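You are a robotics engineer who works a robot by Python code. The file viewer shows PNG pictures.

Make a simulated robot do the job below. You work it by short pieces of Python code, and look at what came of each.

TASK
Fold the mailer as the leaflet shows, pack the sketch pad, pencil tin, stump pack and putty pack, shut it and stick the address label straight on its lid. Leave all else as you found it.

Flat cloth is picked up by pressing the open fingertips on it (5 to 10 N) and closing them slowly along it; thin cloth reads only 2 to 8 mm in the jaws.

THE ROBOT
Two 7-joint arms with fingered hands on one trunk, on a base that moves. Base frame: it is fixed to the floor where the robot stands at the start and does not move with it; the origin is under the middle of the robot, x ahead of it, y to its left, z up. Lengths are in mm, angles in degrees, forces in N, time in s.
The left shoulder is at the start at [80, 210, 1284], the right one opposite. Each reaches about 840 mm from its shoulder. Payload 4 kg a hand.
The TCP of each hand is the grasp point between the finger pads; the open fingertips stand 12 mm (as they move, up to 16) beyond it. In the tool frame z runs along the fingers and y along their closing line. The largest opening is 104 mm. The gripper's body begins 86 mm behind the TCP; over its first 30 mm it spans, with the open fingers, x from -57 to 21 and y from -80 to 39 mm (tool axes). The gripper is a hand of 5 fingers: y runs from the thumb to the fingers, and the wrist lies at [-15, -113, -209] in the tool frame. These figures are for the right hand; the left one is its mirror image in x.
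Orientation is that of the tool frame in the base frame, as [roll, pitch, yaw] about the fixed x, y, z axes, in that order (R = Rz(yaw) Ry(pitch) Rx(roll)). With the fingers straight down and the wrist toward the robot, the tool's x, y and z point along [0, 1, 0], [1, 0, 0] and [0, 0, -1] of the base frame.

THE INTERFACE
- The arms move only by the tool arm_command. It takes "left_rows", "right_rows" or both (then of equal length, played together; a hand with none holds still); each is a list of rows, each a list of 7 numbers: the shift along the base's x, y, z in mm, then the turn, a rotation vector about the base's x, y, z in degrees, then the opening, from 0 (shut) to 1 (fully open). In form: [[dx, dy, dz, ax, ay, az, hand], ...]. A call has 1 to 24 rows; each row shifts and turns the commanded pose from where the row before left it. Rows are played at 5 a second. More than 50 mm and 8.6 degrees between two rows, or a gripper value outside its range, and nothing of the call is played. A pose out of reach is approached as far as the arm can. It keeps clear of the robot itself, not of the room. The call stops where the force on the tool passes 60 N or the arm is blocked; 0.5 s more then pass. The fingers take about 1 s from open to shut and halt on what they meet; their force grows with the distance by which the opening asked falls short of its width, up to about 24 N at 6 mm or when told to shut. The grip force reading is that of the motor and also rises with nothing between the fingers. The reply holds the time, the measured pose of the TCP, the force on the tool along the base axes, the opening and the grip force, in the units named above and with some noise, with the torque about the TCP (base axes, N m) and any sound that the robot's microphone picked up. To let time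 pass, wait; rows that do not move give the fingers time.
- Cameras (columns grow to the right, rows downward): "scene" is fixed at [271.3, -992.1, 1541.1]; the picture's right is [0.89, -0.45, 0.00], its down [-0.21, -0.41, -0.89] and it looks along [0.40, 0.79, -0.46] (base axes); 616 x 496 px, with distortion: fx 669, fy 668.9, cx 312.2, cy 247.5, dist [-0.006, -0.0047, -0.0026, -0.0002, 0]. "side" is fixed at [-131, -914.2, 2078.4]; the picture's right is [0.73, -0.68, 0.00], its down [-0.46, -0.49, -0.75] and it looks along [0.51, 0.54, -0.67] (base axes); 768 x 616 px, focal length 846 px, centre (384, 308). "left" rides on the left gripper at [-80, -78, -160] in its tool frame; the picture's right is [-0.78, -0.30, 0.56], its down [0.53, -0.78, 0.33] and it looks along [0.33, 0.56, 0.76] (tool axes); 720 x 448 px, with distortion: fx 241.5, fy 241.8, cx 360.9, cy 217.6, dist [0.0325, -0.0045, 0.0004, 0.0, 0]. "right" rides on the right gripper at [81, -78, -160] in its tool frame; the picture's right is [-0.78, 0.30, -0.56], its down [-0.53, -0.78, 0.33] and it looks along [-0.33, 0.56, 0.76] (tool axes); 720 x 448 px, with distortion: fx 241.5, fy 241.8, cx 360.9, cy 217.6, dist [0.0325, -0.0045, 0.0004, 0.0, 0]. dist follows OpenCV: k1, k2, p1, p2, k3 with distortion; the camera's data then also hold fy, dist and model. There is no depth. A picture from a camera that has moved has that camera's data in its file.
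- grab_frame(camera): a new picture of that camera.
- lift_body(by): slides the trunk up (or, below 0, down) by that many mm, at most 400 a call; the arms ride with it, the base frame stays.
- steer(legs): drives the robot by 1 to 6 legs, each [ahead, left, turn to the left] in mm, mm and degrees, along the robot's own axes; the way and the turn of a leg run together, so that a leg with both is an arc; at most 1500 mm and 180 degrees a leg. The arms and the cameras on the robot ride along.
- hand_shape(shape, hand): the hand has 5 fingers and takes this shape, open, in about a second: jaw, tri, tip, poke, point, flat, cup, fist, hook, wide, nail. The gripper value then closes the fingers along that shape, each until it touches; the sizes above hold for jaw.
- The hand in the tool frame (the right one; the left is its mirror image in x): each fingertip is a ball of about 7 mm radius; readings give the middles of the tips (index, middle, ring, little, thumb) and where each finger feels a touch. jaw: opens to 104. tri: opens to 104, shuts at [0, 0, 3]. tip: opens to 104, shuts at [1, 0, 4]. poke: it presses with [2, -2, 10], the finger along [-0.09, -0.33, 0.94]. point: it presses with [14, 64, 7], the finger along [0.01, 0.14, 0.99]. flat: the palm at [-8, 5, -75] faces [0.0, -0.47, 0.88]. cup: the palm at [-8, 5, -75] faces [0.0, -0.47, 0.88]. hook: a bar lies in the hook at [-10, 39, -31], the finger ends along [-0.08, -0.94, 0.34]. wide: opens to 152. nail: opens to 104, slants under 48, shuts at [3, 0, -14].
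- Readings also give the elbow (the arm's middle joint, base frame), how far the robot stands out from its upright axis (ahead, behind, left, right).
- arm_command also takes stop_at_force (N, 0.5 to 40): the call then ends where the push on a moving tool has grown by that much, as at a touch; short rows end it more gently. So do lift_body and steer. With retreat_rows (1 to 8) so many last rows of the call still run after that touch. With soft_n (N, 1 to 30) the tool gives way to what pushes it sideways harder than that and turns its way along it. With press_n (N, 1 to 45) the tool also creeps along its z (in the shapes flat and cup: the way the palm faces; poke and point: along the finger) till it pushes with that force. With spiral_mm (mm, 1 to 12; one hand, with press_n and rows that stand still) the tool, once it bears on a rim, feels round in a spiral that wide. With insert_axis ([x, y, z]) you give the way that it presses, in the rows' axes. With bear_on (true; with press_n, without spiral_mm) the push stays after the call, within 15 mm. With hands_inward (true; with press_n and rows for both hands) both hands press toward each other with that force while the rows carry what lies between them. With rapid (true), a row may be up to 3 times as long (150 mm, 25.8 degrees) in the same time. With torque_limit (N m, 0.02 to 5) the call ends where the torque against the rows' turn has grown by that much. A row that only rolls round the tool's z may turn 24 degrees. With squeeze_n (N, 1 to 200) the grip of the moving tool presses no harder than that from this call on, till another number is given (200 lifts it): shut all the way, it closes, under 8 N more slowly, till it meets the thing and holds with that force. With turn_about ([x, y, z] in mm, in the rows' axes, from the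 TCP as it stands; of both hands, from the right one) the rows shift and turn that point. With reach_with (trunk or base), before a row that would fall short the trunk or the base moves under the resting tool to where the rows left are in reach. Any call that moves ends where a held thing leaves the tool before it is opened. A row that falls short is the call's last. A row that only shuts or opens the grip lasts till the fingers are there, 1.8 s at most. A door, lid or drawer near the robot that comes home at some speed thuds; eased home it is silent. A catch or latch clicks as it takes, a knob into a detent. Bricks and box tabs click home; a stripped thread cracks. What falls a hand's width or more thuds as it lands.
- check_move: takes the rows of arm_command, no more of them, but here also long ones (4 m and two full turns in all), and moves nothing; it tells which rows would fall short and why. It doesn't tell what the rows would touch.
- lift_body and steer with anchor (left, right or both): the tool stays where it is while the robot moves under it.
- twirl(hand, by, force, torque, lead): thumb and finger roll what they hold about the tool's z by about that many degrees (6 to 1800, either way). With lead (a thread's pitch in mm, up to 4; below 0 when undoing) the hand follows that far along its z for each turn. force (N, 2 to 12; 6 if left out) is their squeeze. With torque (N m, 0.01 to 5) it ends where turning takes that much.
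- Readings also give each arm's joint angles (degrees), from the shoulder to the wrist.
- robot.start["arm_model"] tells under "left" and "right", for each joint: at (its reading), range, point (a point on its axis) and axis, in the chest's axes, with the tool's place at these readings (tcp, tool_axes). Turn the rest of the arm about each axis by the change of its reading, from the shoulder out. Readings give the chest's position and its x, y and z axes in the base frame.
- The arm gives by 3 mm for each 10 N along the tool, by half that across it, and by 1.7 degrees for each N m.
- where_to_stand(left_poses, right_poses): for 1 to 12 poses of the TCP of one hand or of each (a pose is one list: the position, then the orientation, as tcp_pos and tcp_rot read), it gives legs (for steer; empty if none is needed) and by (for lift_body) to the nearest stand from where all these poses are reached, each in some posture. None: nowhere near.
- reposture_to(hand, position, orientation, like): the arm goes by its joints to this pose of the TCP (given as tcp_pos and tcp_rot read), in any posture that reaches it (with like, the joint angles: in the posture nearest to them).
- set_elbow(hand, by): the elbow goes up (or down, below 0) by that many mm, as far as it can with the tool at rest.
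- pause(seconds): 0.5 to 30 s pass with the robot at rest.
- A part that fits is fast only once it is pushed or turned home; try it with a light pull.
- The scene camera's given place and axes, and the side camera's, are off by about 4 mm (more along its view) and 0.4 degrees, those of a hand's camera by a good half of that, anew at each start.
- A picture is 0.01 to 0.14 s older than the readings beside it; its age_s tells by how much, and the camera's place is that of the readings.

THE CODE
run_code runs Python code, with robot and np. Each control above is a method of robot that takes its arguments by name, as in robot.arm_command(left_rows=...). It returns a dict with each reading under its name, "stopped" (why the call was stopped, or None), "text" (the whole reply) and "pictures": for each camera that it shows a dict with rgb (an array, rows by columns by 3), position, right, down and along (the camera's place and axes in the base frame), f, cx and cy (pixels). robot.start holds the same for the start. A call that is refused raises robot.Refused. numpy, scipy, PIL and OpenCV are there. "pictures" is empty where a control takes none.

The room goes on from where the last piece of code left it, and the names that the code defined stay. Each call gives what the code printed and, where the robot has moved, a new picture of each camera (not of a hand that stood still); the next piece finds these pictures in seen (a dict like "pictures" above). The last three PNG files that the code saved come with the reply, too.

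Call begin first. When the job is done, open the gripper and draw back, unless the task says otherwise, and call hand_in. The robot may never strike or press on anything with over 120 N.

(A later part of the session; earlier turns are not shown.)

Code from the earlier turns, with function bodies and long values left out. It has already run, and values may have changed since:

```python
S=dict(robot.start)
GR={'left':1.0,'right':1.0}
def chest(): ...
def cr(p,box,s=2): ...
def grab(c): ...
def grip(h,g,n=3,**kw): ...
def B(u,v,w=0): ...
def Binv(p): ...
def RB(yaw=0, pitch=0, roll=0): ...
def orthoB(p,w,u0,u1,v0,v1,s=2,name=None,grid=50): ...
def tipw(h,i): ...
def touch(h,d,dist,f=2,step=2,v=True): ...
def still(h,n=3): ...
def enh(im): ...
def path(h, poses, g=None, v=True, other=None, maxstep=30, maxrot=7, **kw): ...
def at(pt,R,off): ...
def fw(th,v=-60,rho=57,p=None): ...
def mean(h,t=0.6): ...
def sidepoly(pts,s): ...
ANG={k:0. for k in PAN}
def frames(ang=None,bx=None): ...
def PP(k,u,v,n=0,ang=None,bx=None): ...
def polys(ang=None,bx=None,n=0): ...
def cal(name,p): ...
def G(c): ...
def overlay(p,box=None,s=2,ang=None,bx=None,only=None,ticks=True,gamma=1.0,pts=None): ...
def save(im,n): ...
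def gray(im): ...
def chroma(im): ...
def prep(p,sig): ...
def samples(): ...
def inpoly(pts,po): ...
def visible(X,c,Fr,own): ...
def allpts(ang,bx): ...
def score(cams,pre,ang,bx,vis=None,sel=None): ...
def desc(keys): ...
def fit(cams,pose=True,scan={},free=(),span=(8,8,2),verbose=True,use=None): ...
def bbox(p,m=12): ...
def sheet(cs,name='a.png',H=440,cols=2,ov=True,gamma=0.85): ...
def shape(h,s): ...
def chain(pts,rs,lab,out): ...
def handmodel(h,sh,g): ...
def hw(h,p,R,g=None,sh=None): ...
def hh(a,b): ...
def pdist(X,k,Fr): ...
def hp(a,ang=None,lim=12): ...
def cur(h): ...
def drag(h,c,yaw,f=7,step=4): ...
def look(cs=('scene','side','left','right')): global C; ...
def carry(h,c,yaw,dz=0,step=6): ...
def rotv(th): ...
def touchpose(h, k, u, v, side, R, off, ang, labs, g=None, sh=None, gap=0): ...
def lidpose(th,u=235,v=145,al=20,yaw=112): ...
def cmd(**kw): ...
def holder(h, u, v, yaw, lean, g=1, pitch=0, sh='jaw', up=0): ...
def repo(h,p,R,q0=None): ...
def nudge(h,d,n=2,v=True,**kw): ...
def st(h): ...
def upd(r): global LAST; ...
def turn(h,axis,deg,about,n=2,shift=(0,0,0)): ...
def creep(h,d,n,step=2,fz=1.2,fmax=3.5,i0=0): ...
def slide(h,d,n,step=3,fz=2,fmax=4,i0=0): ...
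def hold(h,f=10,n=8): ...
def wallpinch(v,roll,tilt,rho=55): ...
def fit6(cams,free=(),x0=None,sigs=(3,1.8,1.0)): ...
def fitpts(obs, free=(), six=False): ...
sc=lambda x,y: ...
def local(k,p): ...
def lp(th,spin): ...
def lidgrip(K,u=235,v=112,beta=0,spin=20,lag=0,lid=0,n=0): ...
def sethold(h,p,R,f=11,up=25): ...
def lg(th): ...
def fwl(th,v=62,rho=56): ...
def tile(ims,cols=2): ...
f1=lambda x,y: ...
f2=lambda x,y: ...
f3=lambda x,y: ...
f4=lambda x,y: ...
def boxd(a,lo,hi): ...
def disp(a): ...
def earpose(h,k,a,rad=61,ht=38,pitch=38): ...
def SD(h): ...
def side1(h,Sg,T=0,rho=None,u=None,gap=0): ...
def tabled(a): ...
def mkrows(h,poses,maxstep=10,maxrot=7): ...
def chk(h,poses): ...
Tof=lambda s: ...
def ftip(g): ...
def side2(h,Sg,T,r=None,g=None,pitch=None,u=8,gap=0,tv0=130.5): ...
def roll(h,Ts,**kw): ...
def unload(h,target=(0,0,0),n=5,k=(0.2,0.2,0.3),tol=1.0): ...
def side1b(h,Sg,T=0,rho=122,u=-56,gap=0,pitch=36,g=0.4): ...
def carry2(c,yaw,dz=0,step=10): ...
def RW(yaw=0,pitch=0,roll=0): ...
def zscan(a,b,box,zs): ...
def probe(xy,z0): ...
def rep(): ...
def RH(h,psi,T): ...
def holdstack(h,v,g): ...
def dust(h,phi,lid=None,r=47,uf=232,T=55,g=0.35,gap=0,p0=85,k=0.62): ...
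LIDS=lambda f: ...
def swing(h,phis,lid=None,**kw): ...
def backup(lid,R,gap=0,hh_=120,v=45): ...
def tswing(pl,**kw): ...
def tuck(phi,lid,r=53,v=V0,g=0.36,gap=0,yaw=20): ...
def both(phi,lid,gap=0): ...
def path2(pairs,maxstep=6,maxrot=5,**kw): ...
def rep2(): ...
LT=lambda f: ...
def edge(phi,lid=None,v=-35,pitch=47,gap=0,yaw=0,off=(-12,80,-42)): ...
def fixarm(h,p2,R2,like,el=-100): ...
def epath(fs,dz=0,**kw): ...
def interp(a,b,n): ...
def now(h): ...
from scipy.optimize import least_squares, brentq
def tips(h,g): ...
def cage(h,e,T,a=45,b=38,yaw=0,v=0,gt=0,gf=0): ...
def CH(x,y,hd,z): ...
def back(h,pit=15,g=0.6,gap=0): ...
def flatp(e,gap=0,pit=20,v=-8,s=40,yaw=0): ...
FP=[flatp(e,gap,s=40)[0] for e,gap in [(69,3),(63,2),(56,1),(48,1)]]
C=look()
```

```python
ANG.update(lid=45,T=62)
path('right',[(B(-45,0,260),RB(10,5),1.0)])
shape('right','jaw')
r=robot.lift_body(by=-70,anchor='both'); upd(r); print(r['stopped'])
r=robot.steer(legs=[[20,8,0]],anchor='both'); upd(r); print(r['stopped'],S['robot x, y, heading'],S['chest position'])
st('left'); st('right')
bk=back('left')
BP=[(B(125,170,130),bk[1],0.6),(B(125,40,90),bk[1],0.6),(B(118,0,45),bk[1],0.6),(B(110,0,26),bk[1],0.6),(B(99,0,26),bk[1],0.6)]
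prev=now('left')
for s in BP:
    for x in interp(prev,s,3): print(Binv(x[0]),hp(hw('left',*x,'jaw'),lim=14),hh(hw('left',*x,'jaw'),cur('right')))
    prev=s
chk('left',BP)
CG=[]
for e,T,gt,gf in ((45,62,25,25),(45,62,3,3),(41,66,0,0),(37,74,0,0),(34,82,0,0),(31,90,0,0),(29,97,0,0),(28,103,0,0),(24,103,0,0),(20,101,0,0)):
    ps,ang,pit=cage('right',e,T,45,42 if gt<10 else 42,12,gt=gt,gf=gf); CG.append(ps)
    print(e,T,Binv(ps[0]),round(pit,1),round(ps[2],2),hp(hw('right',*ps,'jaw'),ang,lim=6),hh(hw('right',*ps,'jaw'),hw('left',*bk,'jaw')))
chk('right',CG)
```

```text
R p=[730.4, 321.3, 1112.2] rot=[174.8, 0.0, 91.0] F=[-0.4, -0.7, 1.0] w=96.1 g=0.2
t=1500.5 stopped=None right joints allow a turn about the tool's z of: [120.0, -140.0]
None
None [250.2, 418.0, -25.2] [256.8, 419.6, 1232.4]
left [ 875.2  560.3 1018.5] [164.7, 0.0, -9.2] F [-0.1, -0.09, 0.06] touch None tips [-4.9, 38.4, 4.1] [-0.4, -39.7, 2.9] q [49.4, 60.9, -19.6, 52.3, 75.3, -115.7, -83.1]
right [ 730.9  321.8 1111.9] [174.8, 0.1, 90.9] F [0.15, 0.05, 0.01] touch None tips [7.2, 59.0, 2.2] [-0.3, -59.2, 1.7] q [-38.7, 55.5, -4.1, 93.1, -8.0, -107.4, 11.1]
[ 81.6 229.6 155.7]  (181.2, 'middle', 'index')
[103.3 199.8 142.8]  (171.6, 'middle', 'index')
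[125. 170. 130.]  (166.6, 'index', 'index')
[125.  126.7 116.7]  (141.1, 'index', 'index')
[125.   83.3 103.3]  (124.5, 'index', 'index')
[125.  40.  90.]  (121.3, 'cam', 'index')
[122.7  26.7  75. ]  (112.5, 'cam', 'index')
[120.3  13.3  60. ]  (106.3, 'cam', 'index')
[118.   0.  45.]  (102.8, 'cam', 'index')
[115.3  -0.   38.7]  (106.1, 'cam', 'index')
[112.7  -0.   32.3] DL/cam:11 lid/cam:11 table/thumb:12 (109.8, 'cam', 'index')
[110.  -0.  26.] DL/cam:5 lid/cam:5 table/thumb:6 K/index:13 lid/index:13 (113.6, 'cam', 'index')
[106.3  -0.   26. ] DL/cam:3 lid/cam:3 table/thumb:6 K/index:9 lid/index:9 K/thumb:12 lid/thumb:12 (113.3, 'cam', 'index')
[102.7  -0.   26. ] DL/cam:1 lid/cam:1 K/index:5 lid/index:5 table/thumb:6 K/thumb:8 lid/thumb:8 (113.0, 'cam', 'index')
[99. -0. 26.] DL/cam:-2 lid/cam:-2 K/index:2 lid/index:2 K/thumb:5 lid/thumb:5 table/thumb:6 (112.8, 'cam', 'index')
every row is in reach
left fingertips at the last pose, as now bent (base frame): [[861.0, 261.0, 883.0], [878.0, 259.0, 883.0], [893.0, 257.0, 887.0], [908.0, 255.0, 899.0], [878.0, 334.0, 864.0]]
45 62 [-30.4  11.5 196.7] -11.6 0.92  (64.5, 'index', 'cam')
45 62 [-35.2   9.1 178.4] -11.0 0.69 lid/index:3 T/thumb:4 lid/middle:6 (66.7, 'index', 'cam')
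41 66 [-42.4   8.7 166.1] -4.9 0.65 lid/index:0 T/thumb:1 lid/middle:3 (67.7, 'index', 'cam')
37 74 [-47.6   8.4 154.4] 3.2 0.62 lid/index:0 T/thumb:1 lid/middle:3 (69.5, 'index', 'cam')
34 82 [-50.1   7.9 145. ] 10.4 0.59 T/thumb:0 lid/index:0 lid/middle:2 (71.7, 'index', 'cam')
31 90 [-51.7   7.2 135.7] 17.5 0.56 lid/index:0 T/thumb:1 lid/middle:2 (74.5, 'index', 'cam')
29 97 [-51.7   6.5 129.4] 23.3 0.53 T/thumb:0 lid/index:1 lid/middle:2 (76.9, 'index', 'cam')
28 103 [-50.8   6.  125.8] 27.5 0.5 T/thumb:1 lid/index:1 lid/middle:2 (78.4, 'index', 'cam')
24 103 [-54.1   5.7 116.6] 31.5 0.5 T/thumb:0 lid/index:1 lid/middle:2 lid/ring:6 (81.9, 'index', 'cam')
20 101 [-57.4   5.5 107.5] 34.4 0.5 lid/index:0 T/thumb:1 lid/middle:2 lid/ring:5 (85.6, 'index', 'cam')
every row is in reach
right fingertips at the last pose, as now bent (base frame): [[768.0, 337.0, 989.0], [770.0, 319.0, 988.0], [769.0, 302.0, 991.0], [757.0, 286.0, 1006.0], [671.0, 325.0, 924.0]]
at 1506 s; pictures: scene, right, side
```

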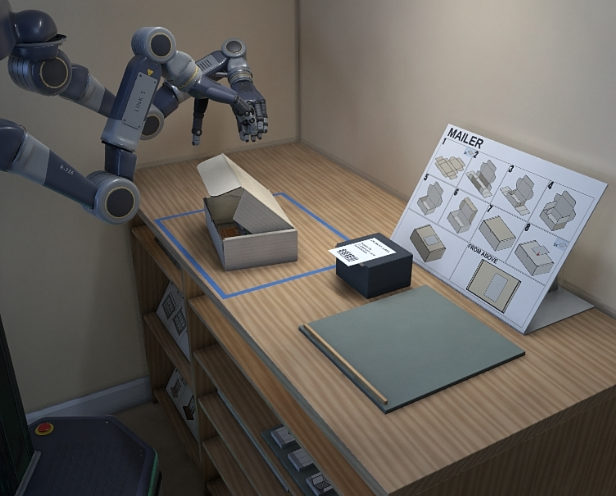

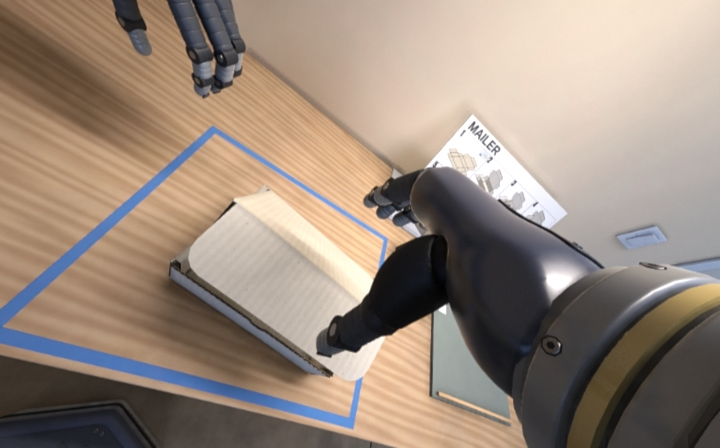

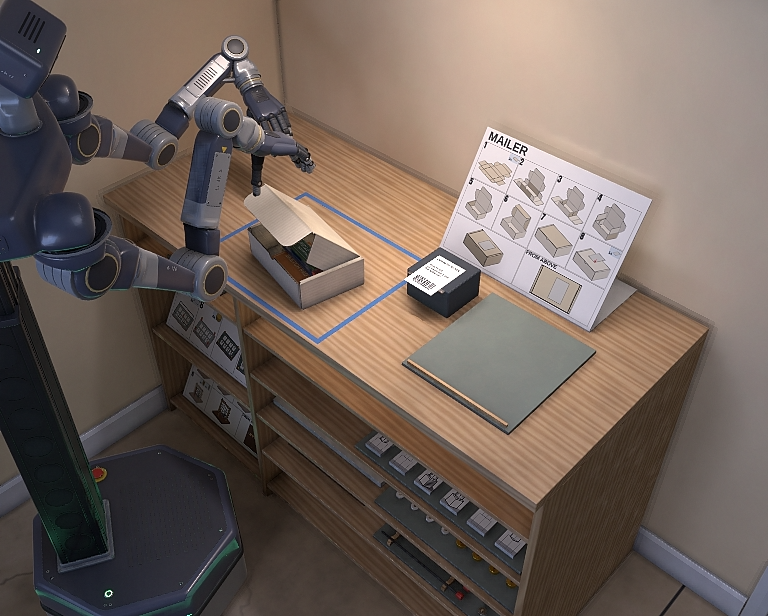

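```python
r=robot.set_elbow(hand='left',by=70); upd(r); st('left')
r=robot.set_elbow(hand='right',by=40); upd(r); st('right')
path('left',BP[:3],maxstep=20); st('left')
path('right',[CG[0]],maxstep=15); st('right')
path('right',[CG[1]],maxstep=5); st('right')
C=look(); sheet(C,'a.png',H=480)
```

```text
left [ 875.1  560.3 1018.5] [164.7, 0.0, -9.2] F [-0.1, -0.09, 0.06] touch None tips [-4.9, 38.4, 4.1] [-0.4, -39.7, 2.9] q [64.6, 73.7, -64.9, 52.4, 114.3, -96.9, -84.7]
right [ 730.3  321.4 1112.6] [174.8, 0.3, 90.7] F [0.15, 0.05, 0.01] touch None tips [7.2, 59.0, 2.2] [-0.9, -59.3, 1.0] q [-14.5, 63.7, -38.3, 93.1, 20.0, -105.0, 34.4]
L p=[891.2, 293.9, 895.2] rot=[165.1, 0.0, -9.2] F=[0.0, -0.7, -0.1] w=62.7 g=0.0
t=1514.7 stopped=None left joints allow a turn about the tool's z of: [20.0, -50.0]
left [891.2 293.9 895.2] [165.1, 0.0, -9.2] F [-0.1, -0.09, 0.06] touch None tips [-4.9, 38.4, 4.1] [-0.4, -39.7, 2.9] q [29.9, 65.0, -67.9, 37.9, 109.6, -69.1, -82.8]
R p=[747.6, 329.7, 1046.5] rot=[-168.4, -0.1, 93.1] F=[0.2, 0.2, 0.1] w=94.8 g=0.0
t=1516.2 stopped=None right joints allow a turn about the tool's z of: [90.0, -100.0]
right [ 747.6  329.7 1046.5] [-168.4, -0.1, 93.1] F [0.15, 0.05, 0.01] touch None tips [5.9, 55.4, 4.3] [0.2, -56.2, 3.4] q [-18.9, 64.9, -36.3, 73.2, 26.3, -103.3, 28.5]
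R p=[743.2, 327.6, 1028.7] rot=[-169.1, -0.2, 93.0] F=[0.0, 0.1, 0.4] w=72.7 g=0.1
t=1517.2 stopped=None right joints allow a turn about the tool's z of: [40.0, -100.0]
right [ 743.2  327.6 1028.7] [-169.1, -0.2, 93.0] F [0.15, 0.05, 0.01] touch None tips [6.3, 42.8, 4.0] [-0.3, -43.0, 3.0] q [-17.8, 61.6, -37.1, 76.0, 25.1, -102.0, 29.0]
at 1517 s; pictures: scene, right, left, side, a.png
```

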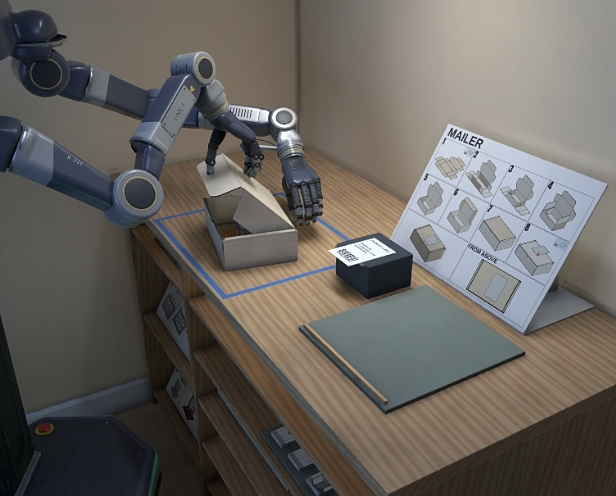

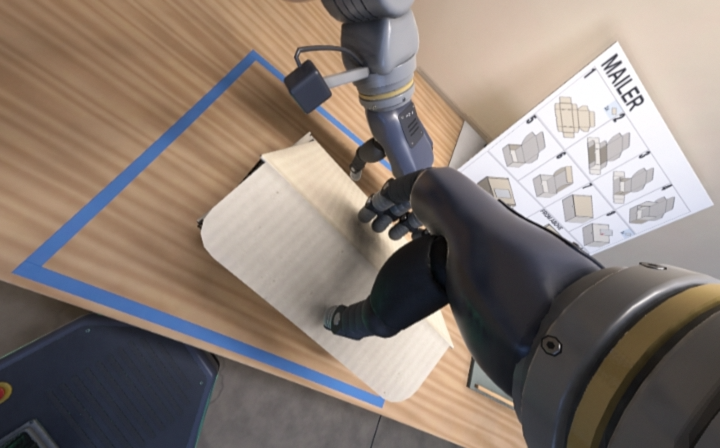

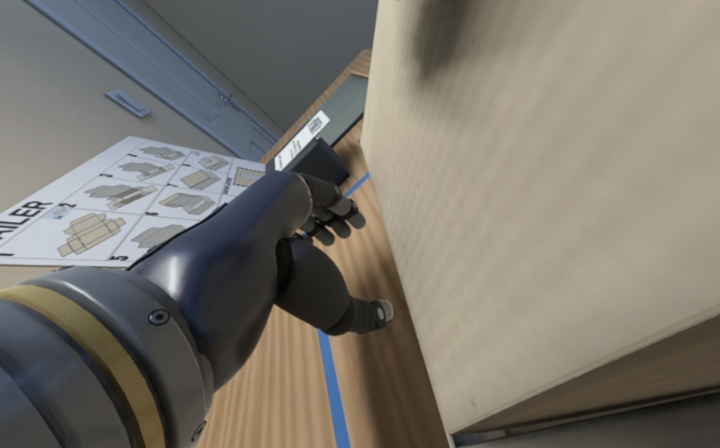

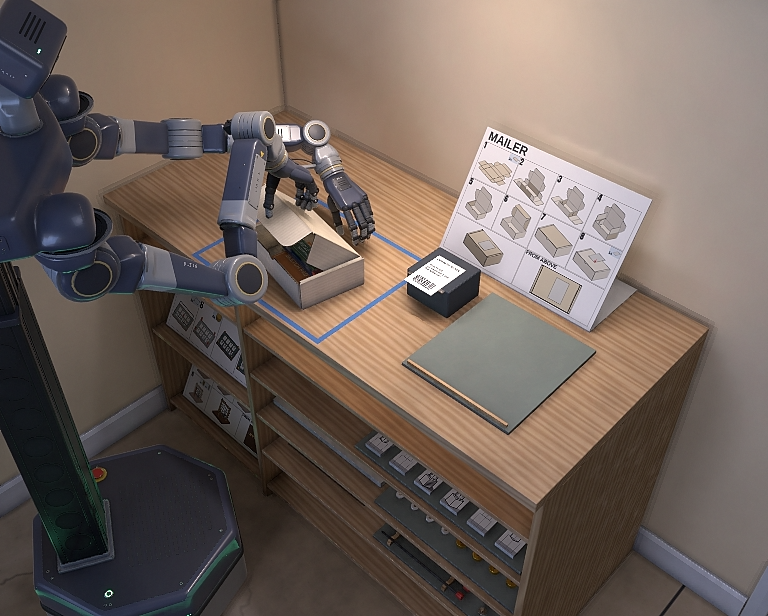

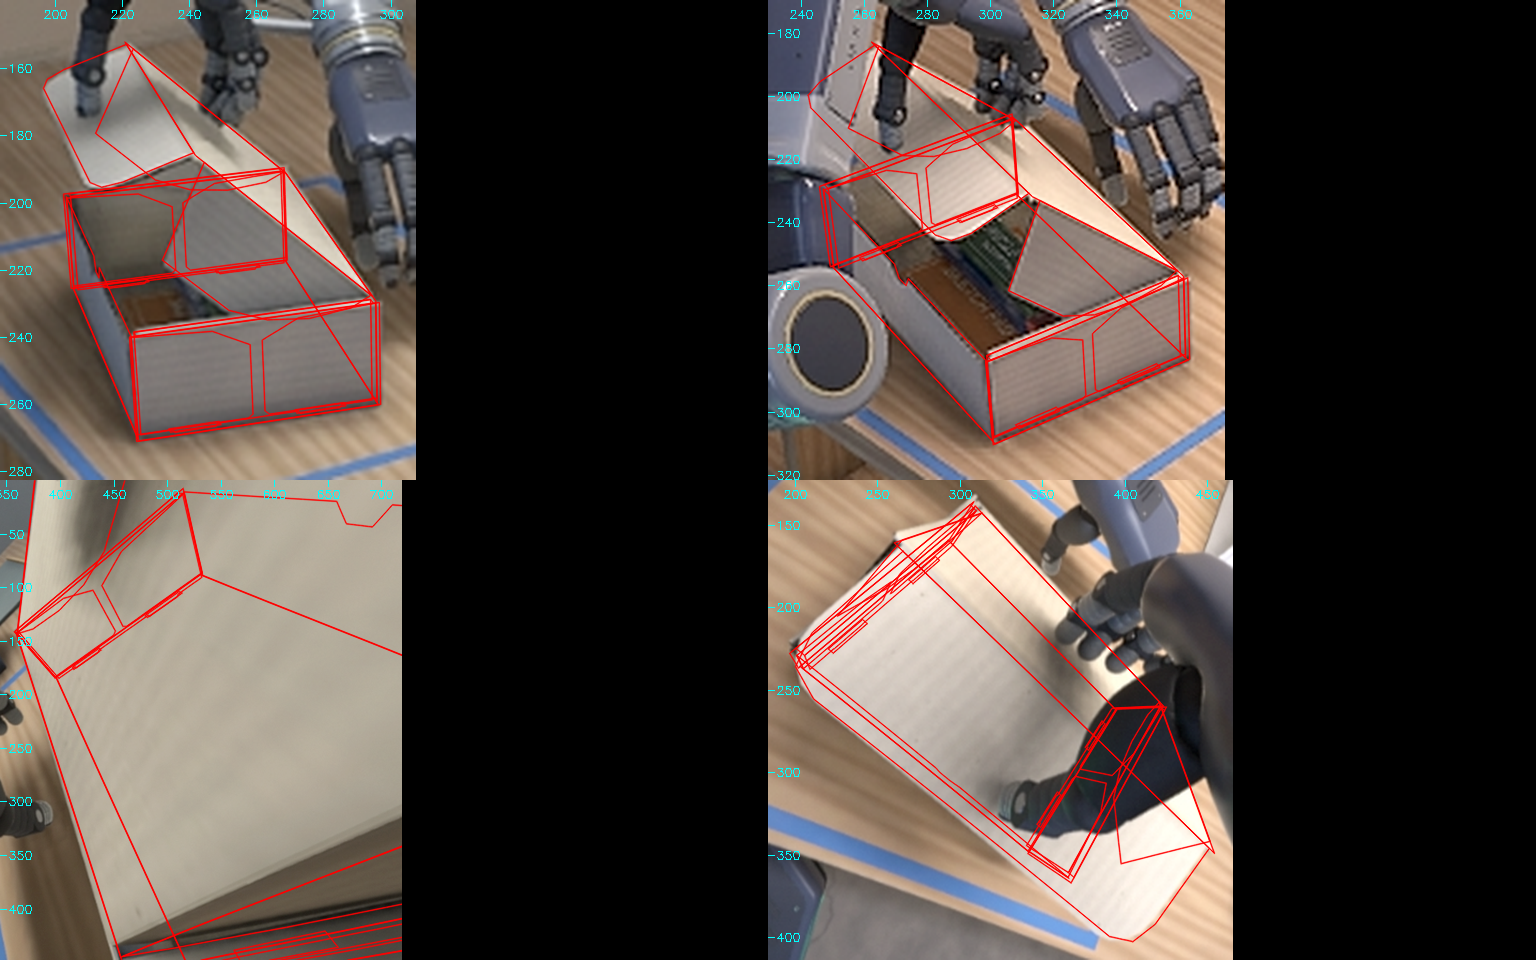

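```python
def cg(e,T,a=45,b=42,du=0,dw=0,**k):
    ps,ang,pit=cage('right',e,T,a,b,12,**k)
    return (ps[0]+(B(du,0,dw)-B(0,0,0)),ps[1],ps[2])
path('right',[cg(44,62),cg(40,63),cg(36,64)],maxstep=4,maxrot=3)
ANG.update(lid=54,T=64)
print(hp(hw('left',*BP[4],'jaw')))
path('left',BP[3:],maxstep=4)
print(mean('left'),mean('right')); st('left'); st('right')
C=look(); sheet(C,'a.png',H=480)
```

```text
R p=[727.4, 330.6, 1004.6] rot=[-178.8, 0.1, 93.0] F=[-0.4, -0.7, 0.7] w=68.4 g=0.1
t=1519.3 stopped=None right_touch: [[6.1, 38.1, 9.4], -, -, -, [-0.7, -39.2, 9.4]] | right joints allow a turn about the tool's z of: [40.0, -140.0]
K/index:2 lid/index:2 K/thumb:5 lid/thumb:5 table/thumb:6
L p=[874.2, 299.6, 876.7] rot=[165.0, -0.1, -8.7] F=[-0.4, -0.5, -0.2] w=62.7 g=0.1
t=1521.6 stopped=None right_touch: [-, -, -, -, [-1.1, -38.9, 8.8]] | left joints allow a turn about the tool's z of: [30.0, -40.0]
[-0.17, 0.05, -0.07] [0.06, 0.09, 0.24]
left [874.1 299.8 876.8] [165.0, -0.1, -8.7] F [0.04, 0.05, 0.22] touch None tips [-4.9, 38.4, 4.1] [-0.4, -39.7, 2.9] q [33.4, 61.0, -68.9, 43.8, 107.1, -66.7, -81.3]
right [ 727.5  330.7 1005.1] [-178.8, 0.1, 93.0] F [0.06, 0.09, 0.24] touch None tips [7.2, 41.0, 3.2] [0.0, -41.6, 2.0] q [-13.2, 51.6, -42.7, 89.8, 17.5, -95.9, 32.6]
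at 1523 s; pictures: scene, right, left, side, a.png
```

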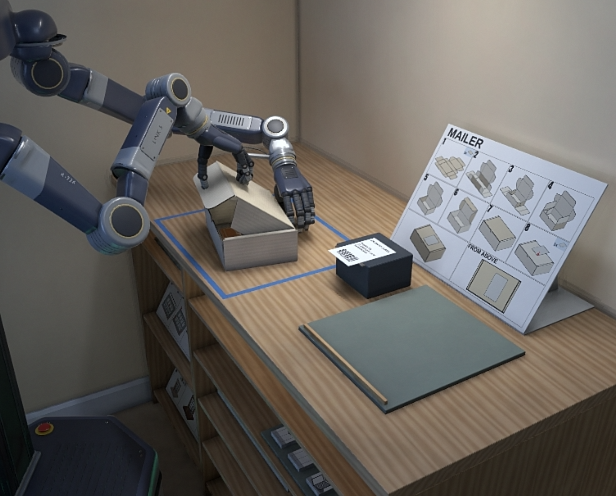

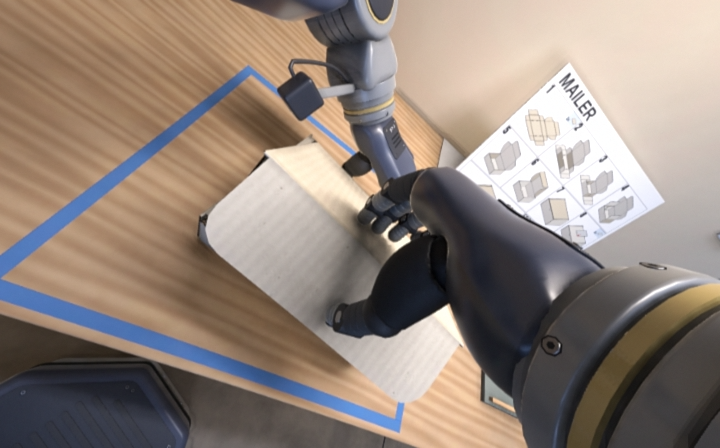

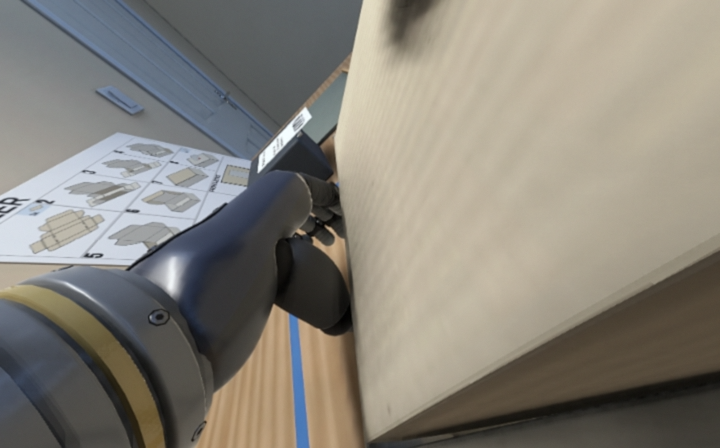

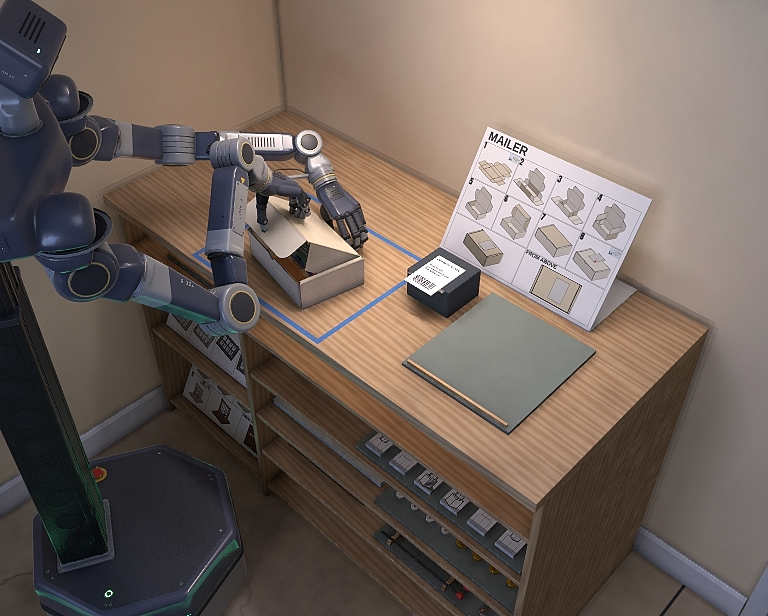

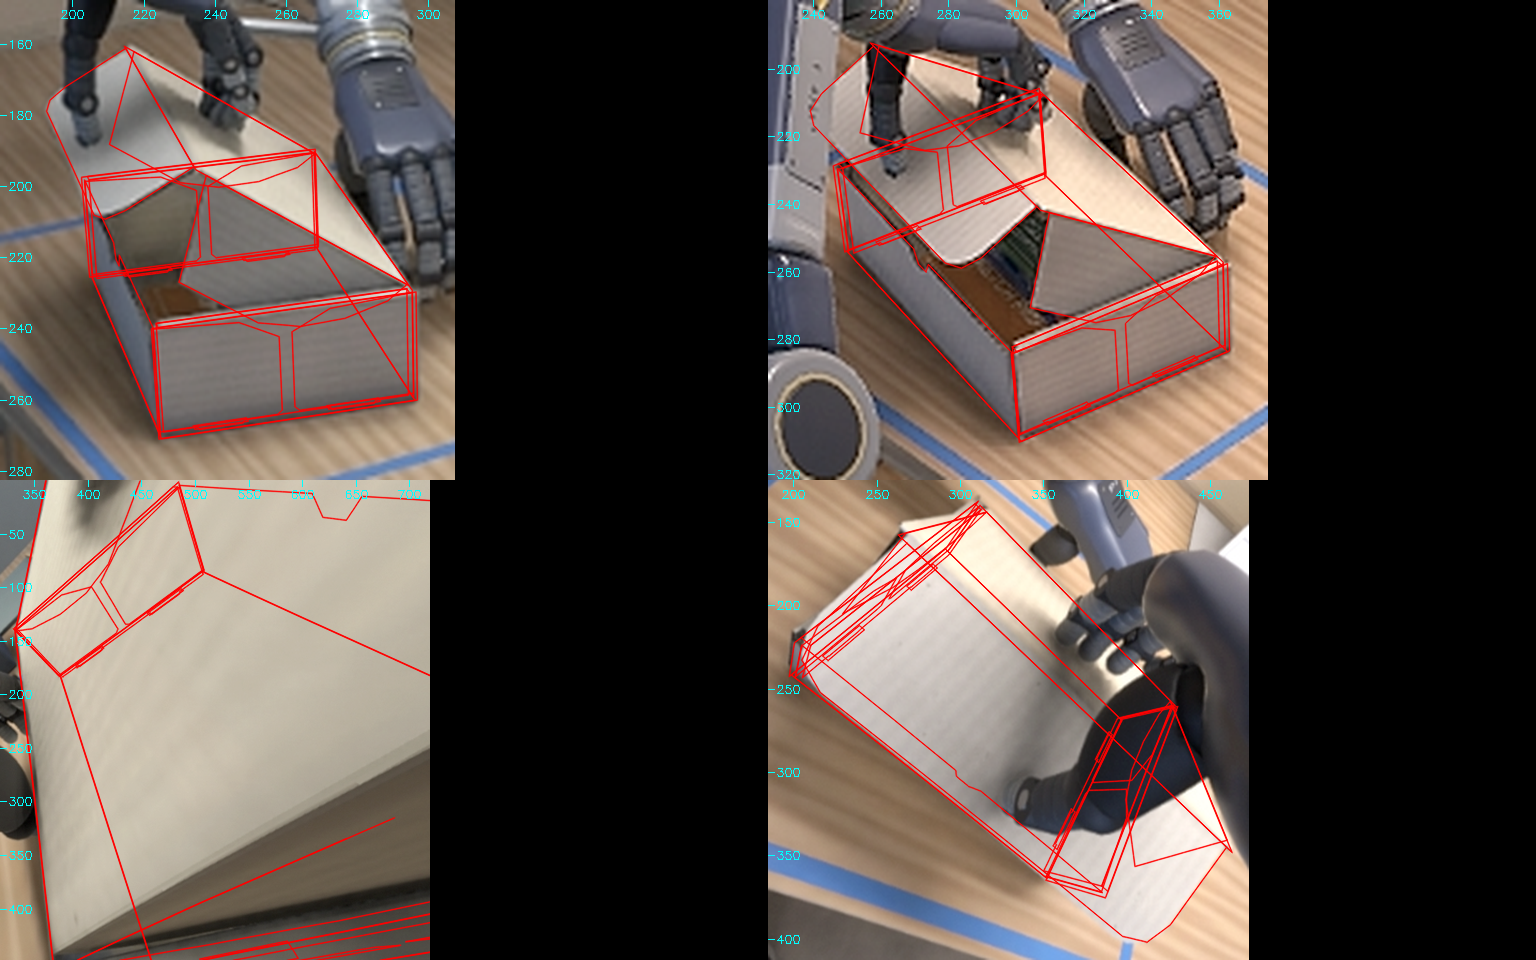

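```python
def cgf(e,T,g=0.65,a=46,du=0,dw=0,yaw=12,v=0,h='right'):
    ang=dict(ANG,lid=90-e,T=T)
    pl0=PP('lid',310.5,0,0,ang); nl=PP('lid',310.5,0,-1,ang)-pl0; dl=PP('lid',309.5,0,0,ang)-pl0
    TH=PP('T',310.5+a,v,-8.5,ang); t=tips(h,g)
    def f(pit):
        R=RB(yaw,pit); p=TH-R@t['thumb']
        return min((p+R@t[l]-pl0)@nl for l in ('index','middle','ring'))-8.5
    pit=brentq(f,-30,70); R=RB(yaw,pit); p=TH-R@t['thumb']
    cgf.info=(round(pit,1),round((p+R@t['index']-pl0)@dl,1))
    return (p+(B(du,0,dw)-B(0,0,0)),R,g)
print(GR)
g0=GR['right']
for e,T in ((36,64),(35,72),(34,80),(33,88),(31,96),(29,103),(25,103),(21,102)):
    ps=cgf(e,T,g0); print(e,T,Binv(ps[0]),cgf.info,hp(hw('right',*ps,'jaw'),dict(ANG,lid=90-e,T=T),lim=6))
path('left',[(B(96.5,0,26),RB(-87.5,15),0.6)],maxstep=2); st('left')
path('right',[cgf(35,72,g0),cgf(34,80,g0,du=1),cgf(33,86,g0,du=2)],maxstep=3,maxrot=2.5)
print(mean('left'),mean('right')); st('left'); st('right')
ANG.update(lid=57,T=85)
C=look(); sheet(C,'a.png',H=480)
```

```text
{'left': 0.6, 'right': 0.6506973124605546}
36 64 [-51.1   8.7 156. ] (-0.3, np.float64(38.1)) T/thumb:0 lid/index:1 lid/middle:3
35 72 [-50.2   8.7 149.8] (3.7, np.float64(41.0)) lid/index:0 T/thumb:1 lid/middle:3
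34 80 [-48.4   8.6 143.7] (7.0, np.float64(44.8)) lid/index:0 T/thumb:1 lid/middle:2
33 88 [-45.6   8.5 137.7] (9.7, np.float64(49.4)) lid/index:0 T/thumb:1 lid/middle:2
31 96 [-42.8   8.4 129.7] (12.5, np.float64(55.0)) T/thumb:0 lid/index:0 lid/middle:2
29 103 [-39.7   8.3 122.6] (14.5, np.float64(60.7)) lid/index:0 T/thumb:1 lid/middle:2
25 103 [-42.6   8.1 114.1] (18.3, np.float64(60.8)) T/thumb:1 lid/index:1 lid/middle:2
21 102 [-45.7   7.8 105.7] (22.1, np.float64(60.1)) lid/index:0 T/thumb:1 lid/middle:2 lid/ring:6
L p=[871.1, 298.2, 876.3] rot=[165.1, 0.3, -6.7] F=[1.4, -0.1, 0.6] w=62.7 g=0.1
t=1523.7 stopped=None left_touch: [-, -, -, -, [-15.6, -37.7, -60.6]] | right_touch: [[7.3, 37.8, 8.7], -, -, -, -] | left joints allow a turn about the tool's z of: [30.0, -40.0]
left [871.1 298.2 876.3] [165.1, 0.3, -6.7] F [0.04, 0.05, 0.22] touch [None, None, None, None, [-15.6, -37.7, -60.6]] tips [-4.9, 38.4, 4.1] [-0.4, -39.7, 2.9] q [35.2, 60.8, -71.3, 47.1, 107.5, -64.1, -78.4]
R p=[729.0, 327.6, 989.6] rot=[170.5, -0.1, 92.9] F=[-2.8, 0.8, 0.7] w=72.4 g=0.0
t=1525.6 stopped=None left_touch: [-, -, -, -, [-14.2, -38.7, -59.8]] | right_touch: [-, -, -, -, [-1.6, -39.0, 8.5]] | right joints allow a turn about the tool's z of: [60.0, -190.0]
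[1.85, 0.5, 0.15] [-2.53, 0.27, 1.48]
left [869.7 297.7 876.7] [165.1, 0.3, -6.8] F [1.36, -0.51, 0.12] touch [None, None, None, None, [-13.8, -40.0, -60.1]] tips [-4.9, 38.4, 4.1] [-0.4, -39.7, 2.9] q [35.0, 60.8, -71.3, 46.9, 107.6, -64.2, -78.5]
right [728.9 327.6 989.6] [170.5, -0.1, 92.9] F [-2.53, 0.27, 1.48] touch [None, None, None, None, [-1.3, -38.1, 7.5]] tips [7.2, 41.0, 3.2] [0.2, -41.8, 2.6] q [-8.9, 42.6, -47.2, 97.1, 7.6, -85.5, 33.8]
at 1527 s; pictures: scene, right, left, side, a.png
```

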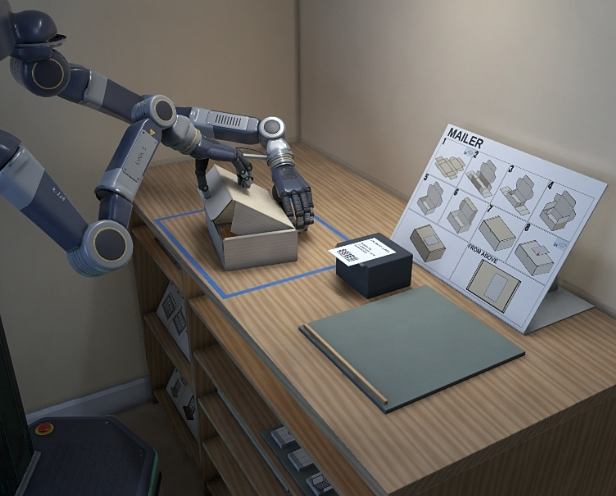

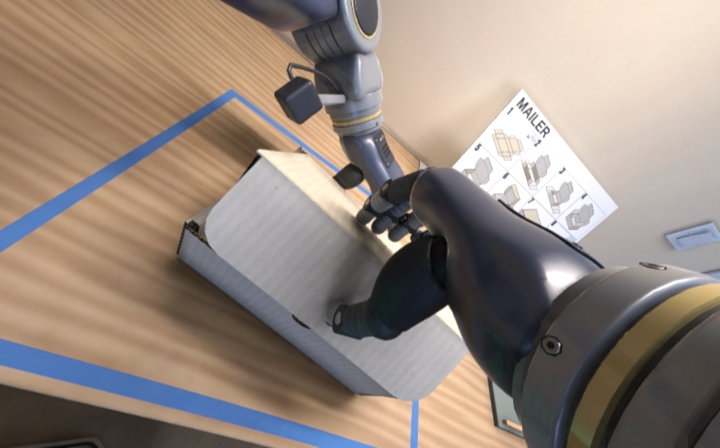

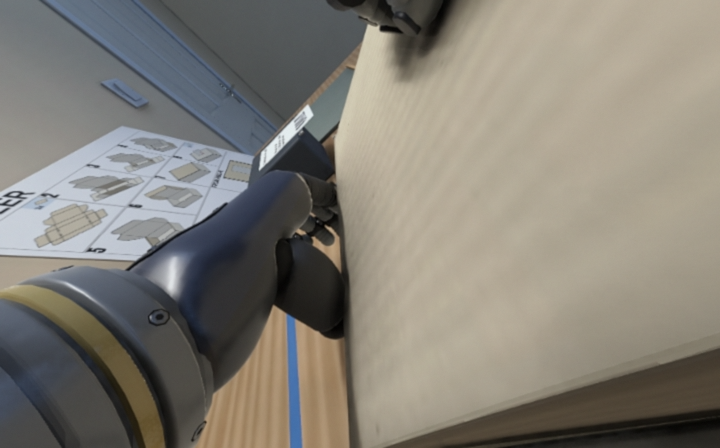

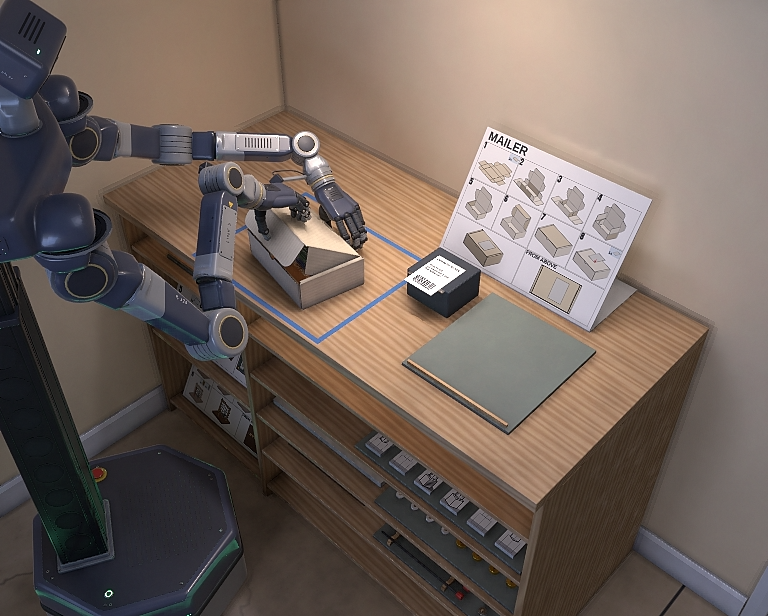

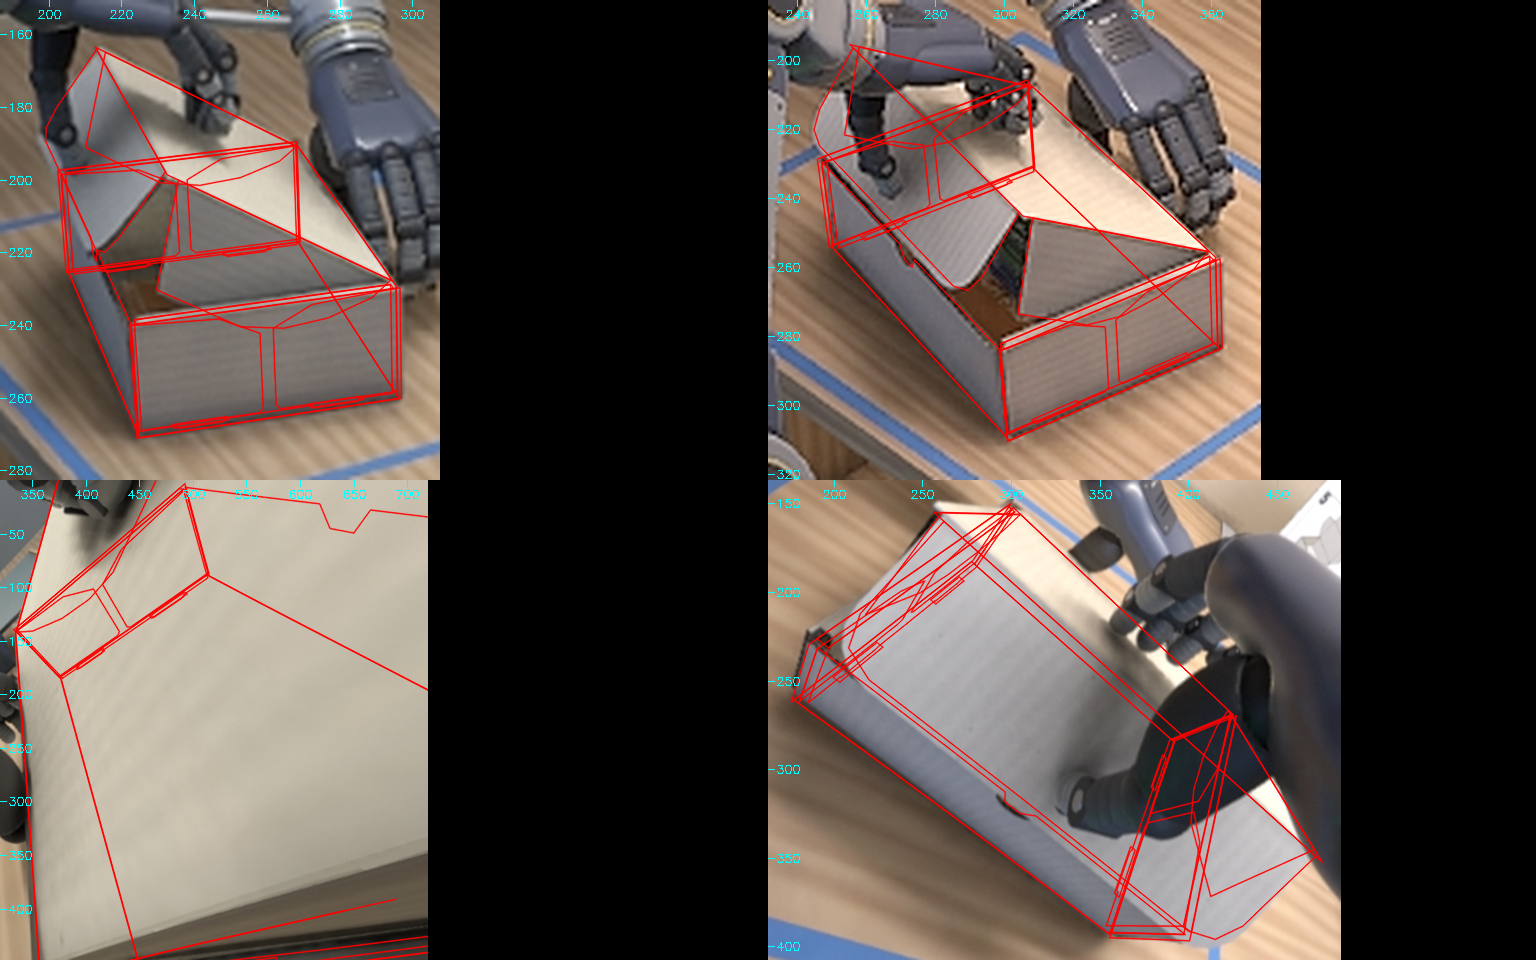

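```python
path('right',[cgf(32,92,g0,du=2),cgf(30.5,98,g0,du=2.5),cgf(29,104,g0,du=2.5)],maxstep=3,maxrot=2.5)
print(mean('left'),mean('right')); st('left'); st('right')
ANG.update(lid=61,T=102)
C=look(); sheet(C,'a.png',H=480)
save(tile([cr(C[0],(185,165,305,285),6),cr(C[3],(150,130,470,420),2.5)]),'b.png')
```

```text
R p=[741.8, 327.9, 971.7] rot=[166.1, 0.2, 93.1] F=[-4.1, -1.0, 1.8] w=67.8 g=0.1
t=1529.2 stopped=None left_touch: [-, -, -, -, [-12.6, -39.8, -60.0]] | right_touch: [-, -, -, -, [-1.1, -36.8, 6.0]] | right joints allow a turn about the tool's z of: [160.0, -200.0]
[2.4, 0.28, 1.21] [-3.79, -0.86, 2.04]
left [869.9 297.3 876.6] [165.0, 0.1, -6.7] F [2.26, -0.84, 1.1] touch [None, None, None, None, [-12.7, -40.5, -60.0]] tips [-4.9, 38.4, 4.1] [0.3, -39.9, 2.7] q [35.2, 60.7, -71.2, 47.1, 107.5, -63.9, -78.5]
right [741.6 327.9 971.6] [165.8, 0.1, 93.0] F [-3.79, -0.86, 2.04] touch [None, None, None, None, [-1.0, -35.9, 6.3]] tips [7.2, 41.0, 3.2] [-0.8, -40.9, 3.3] q [-7.2, 38.2, -49.3, 96.3, 2.1, -76.9, 34.2]
at 1530 s; pictures: scene, right, side, a.png, b.png
```

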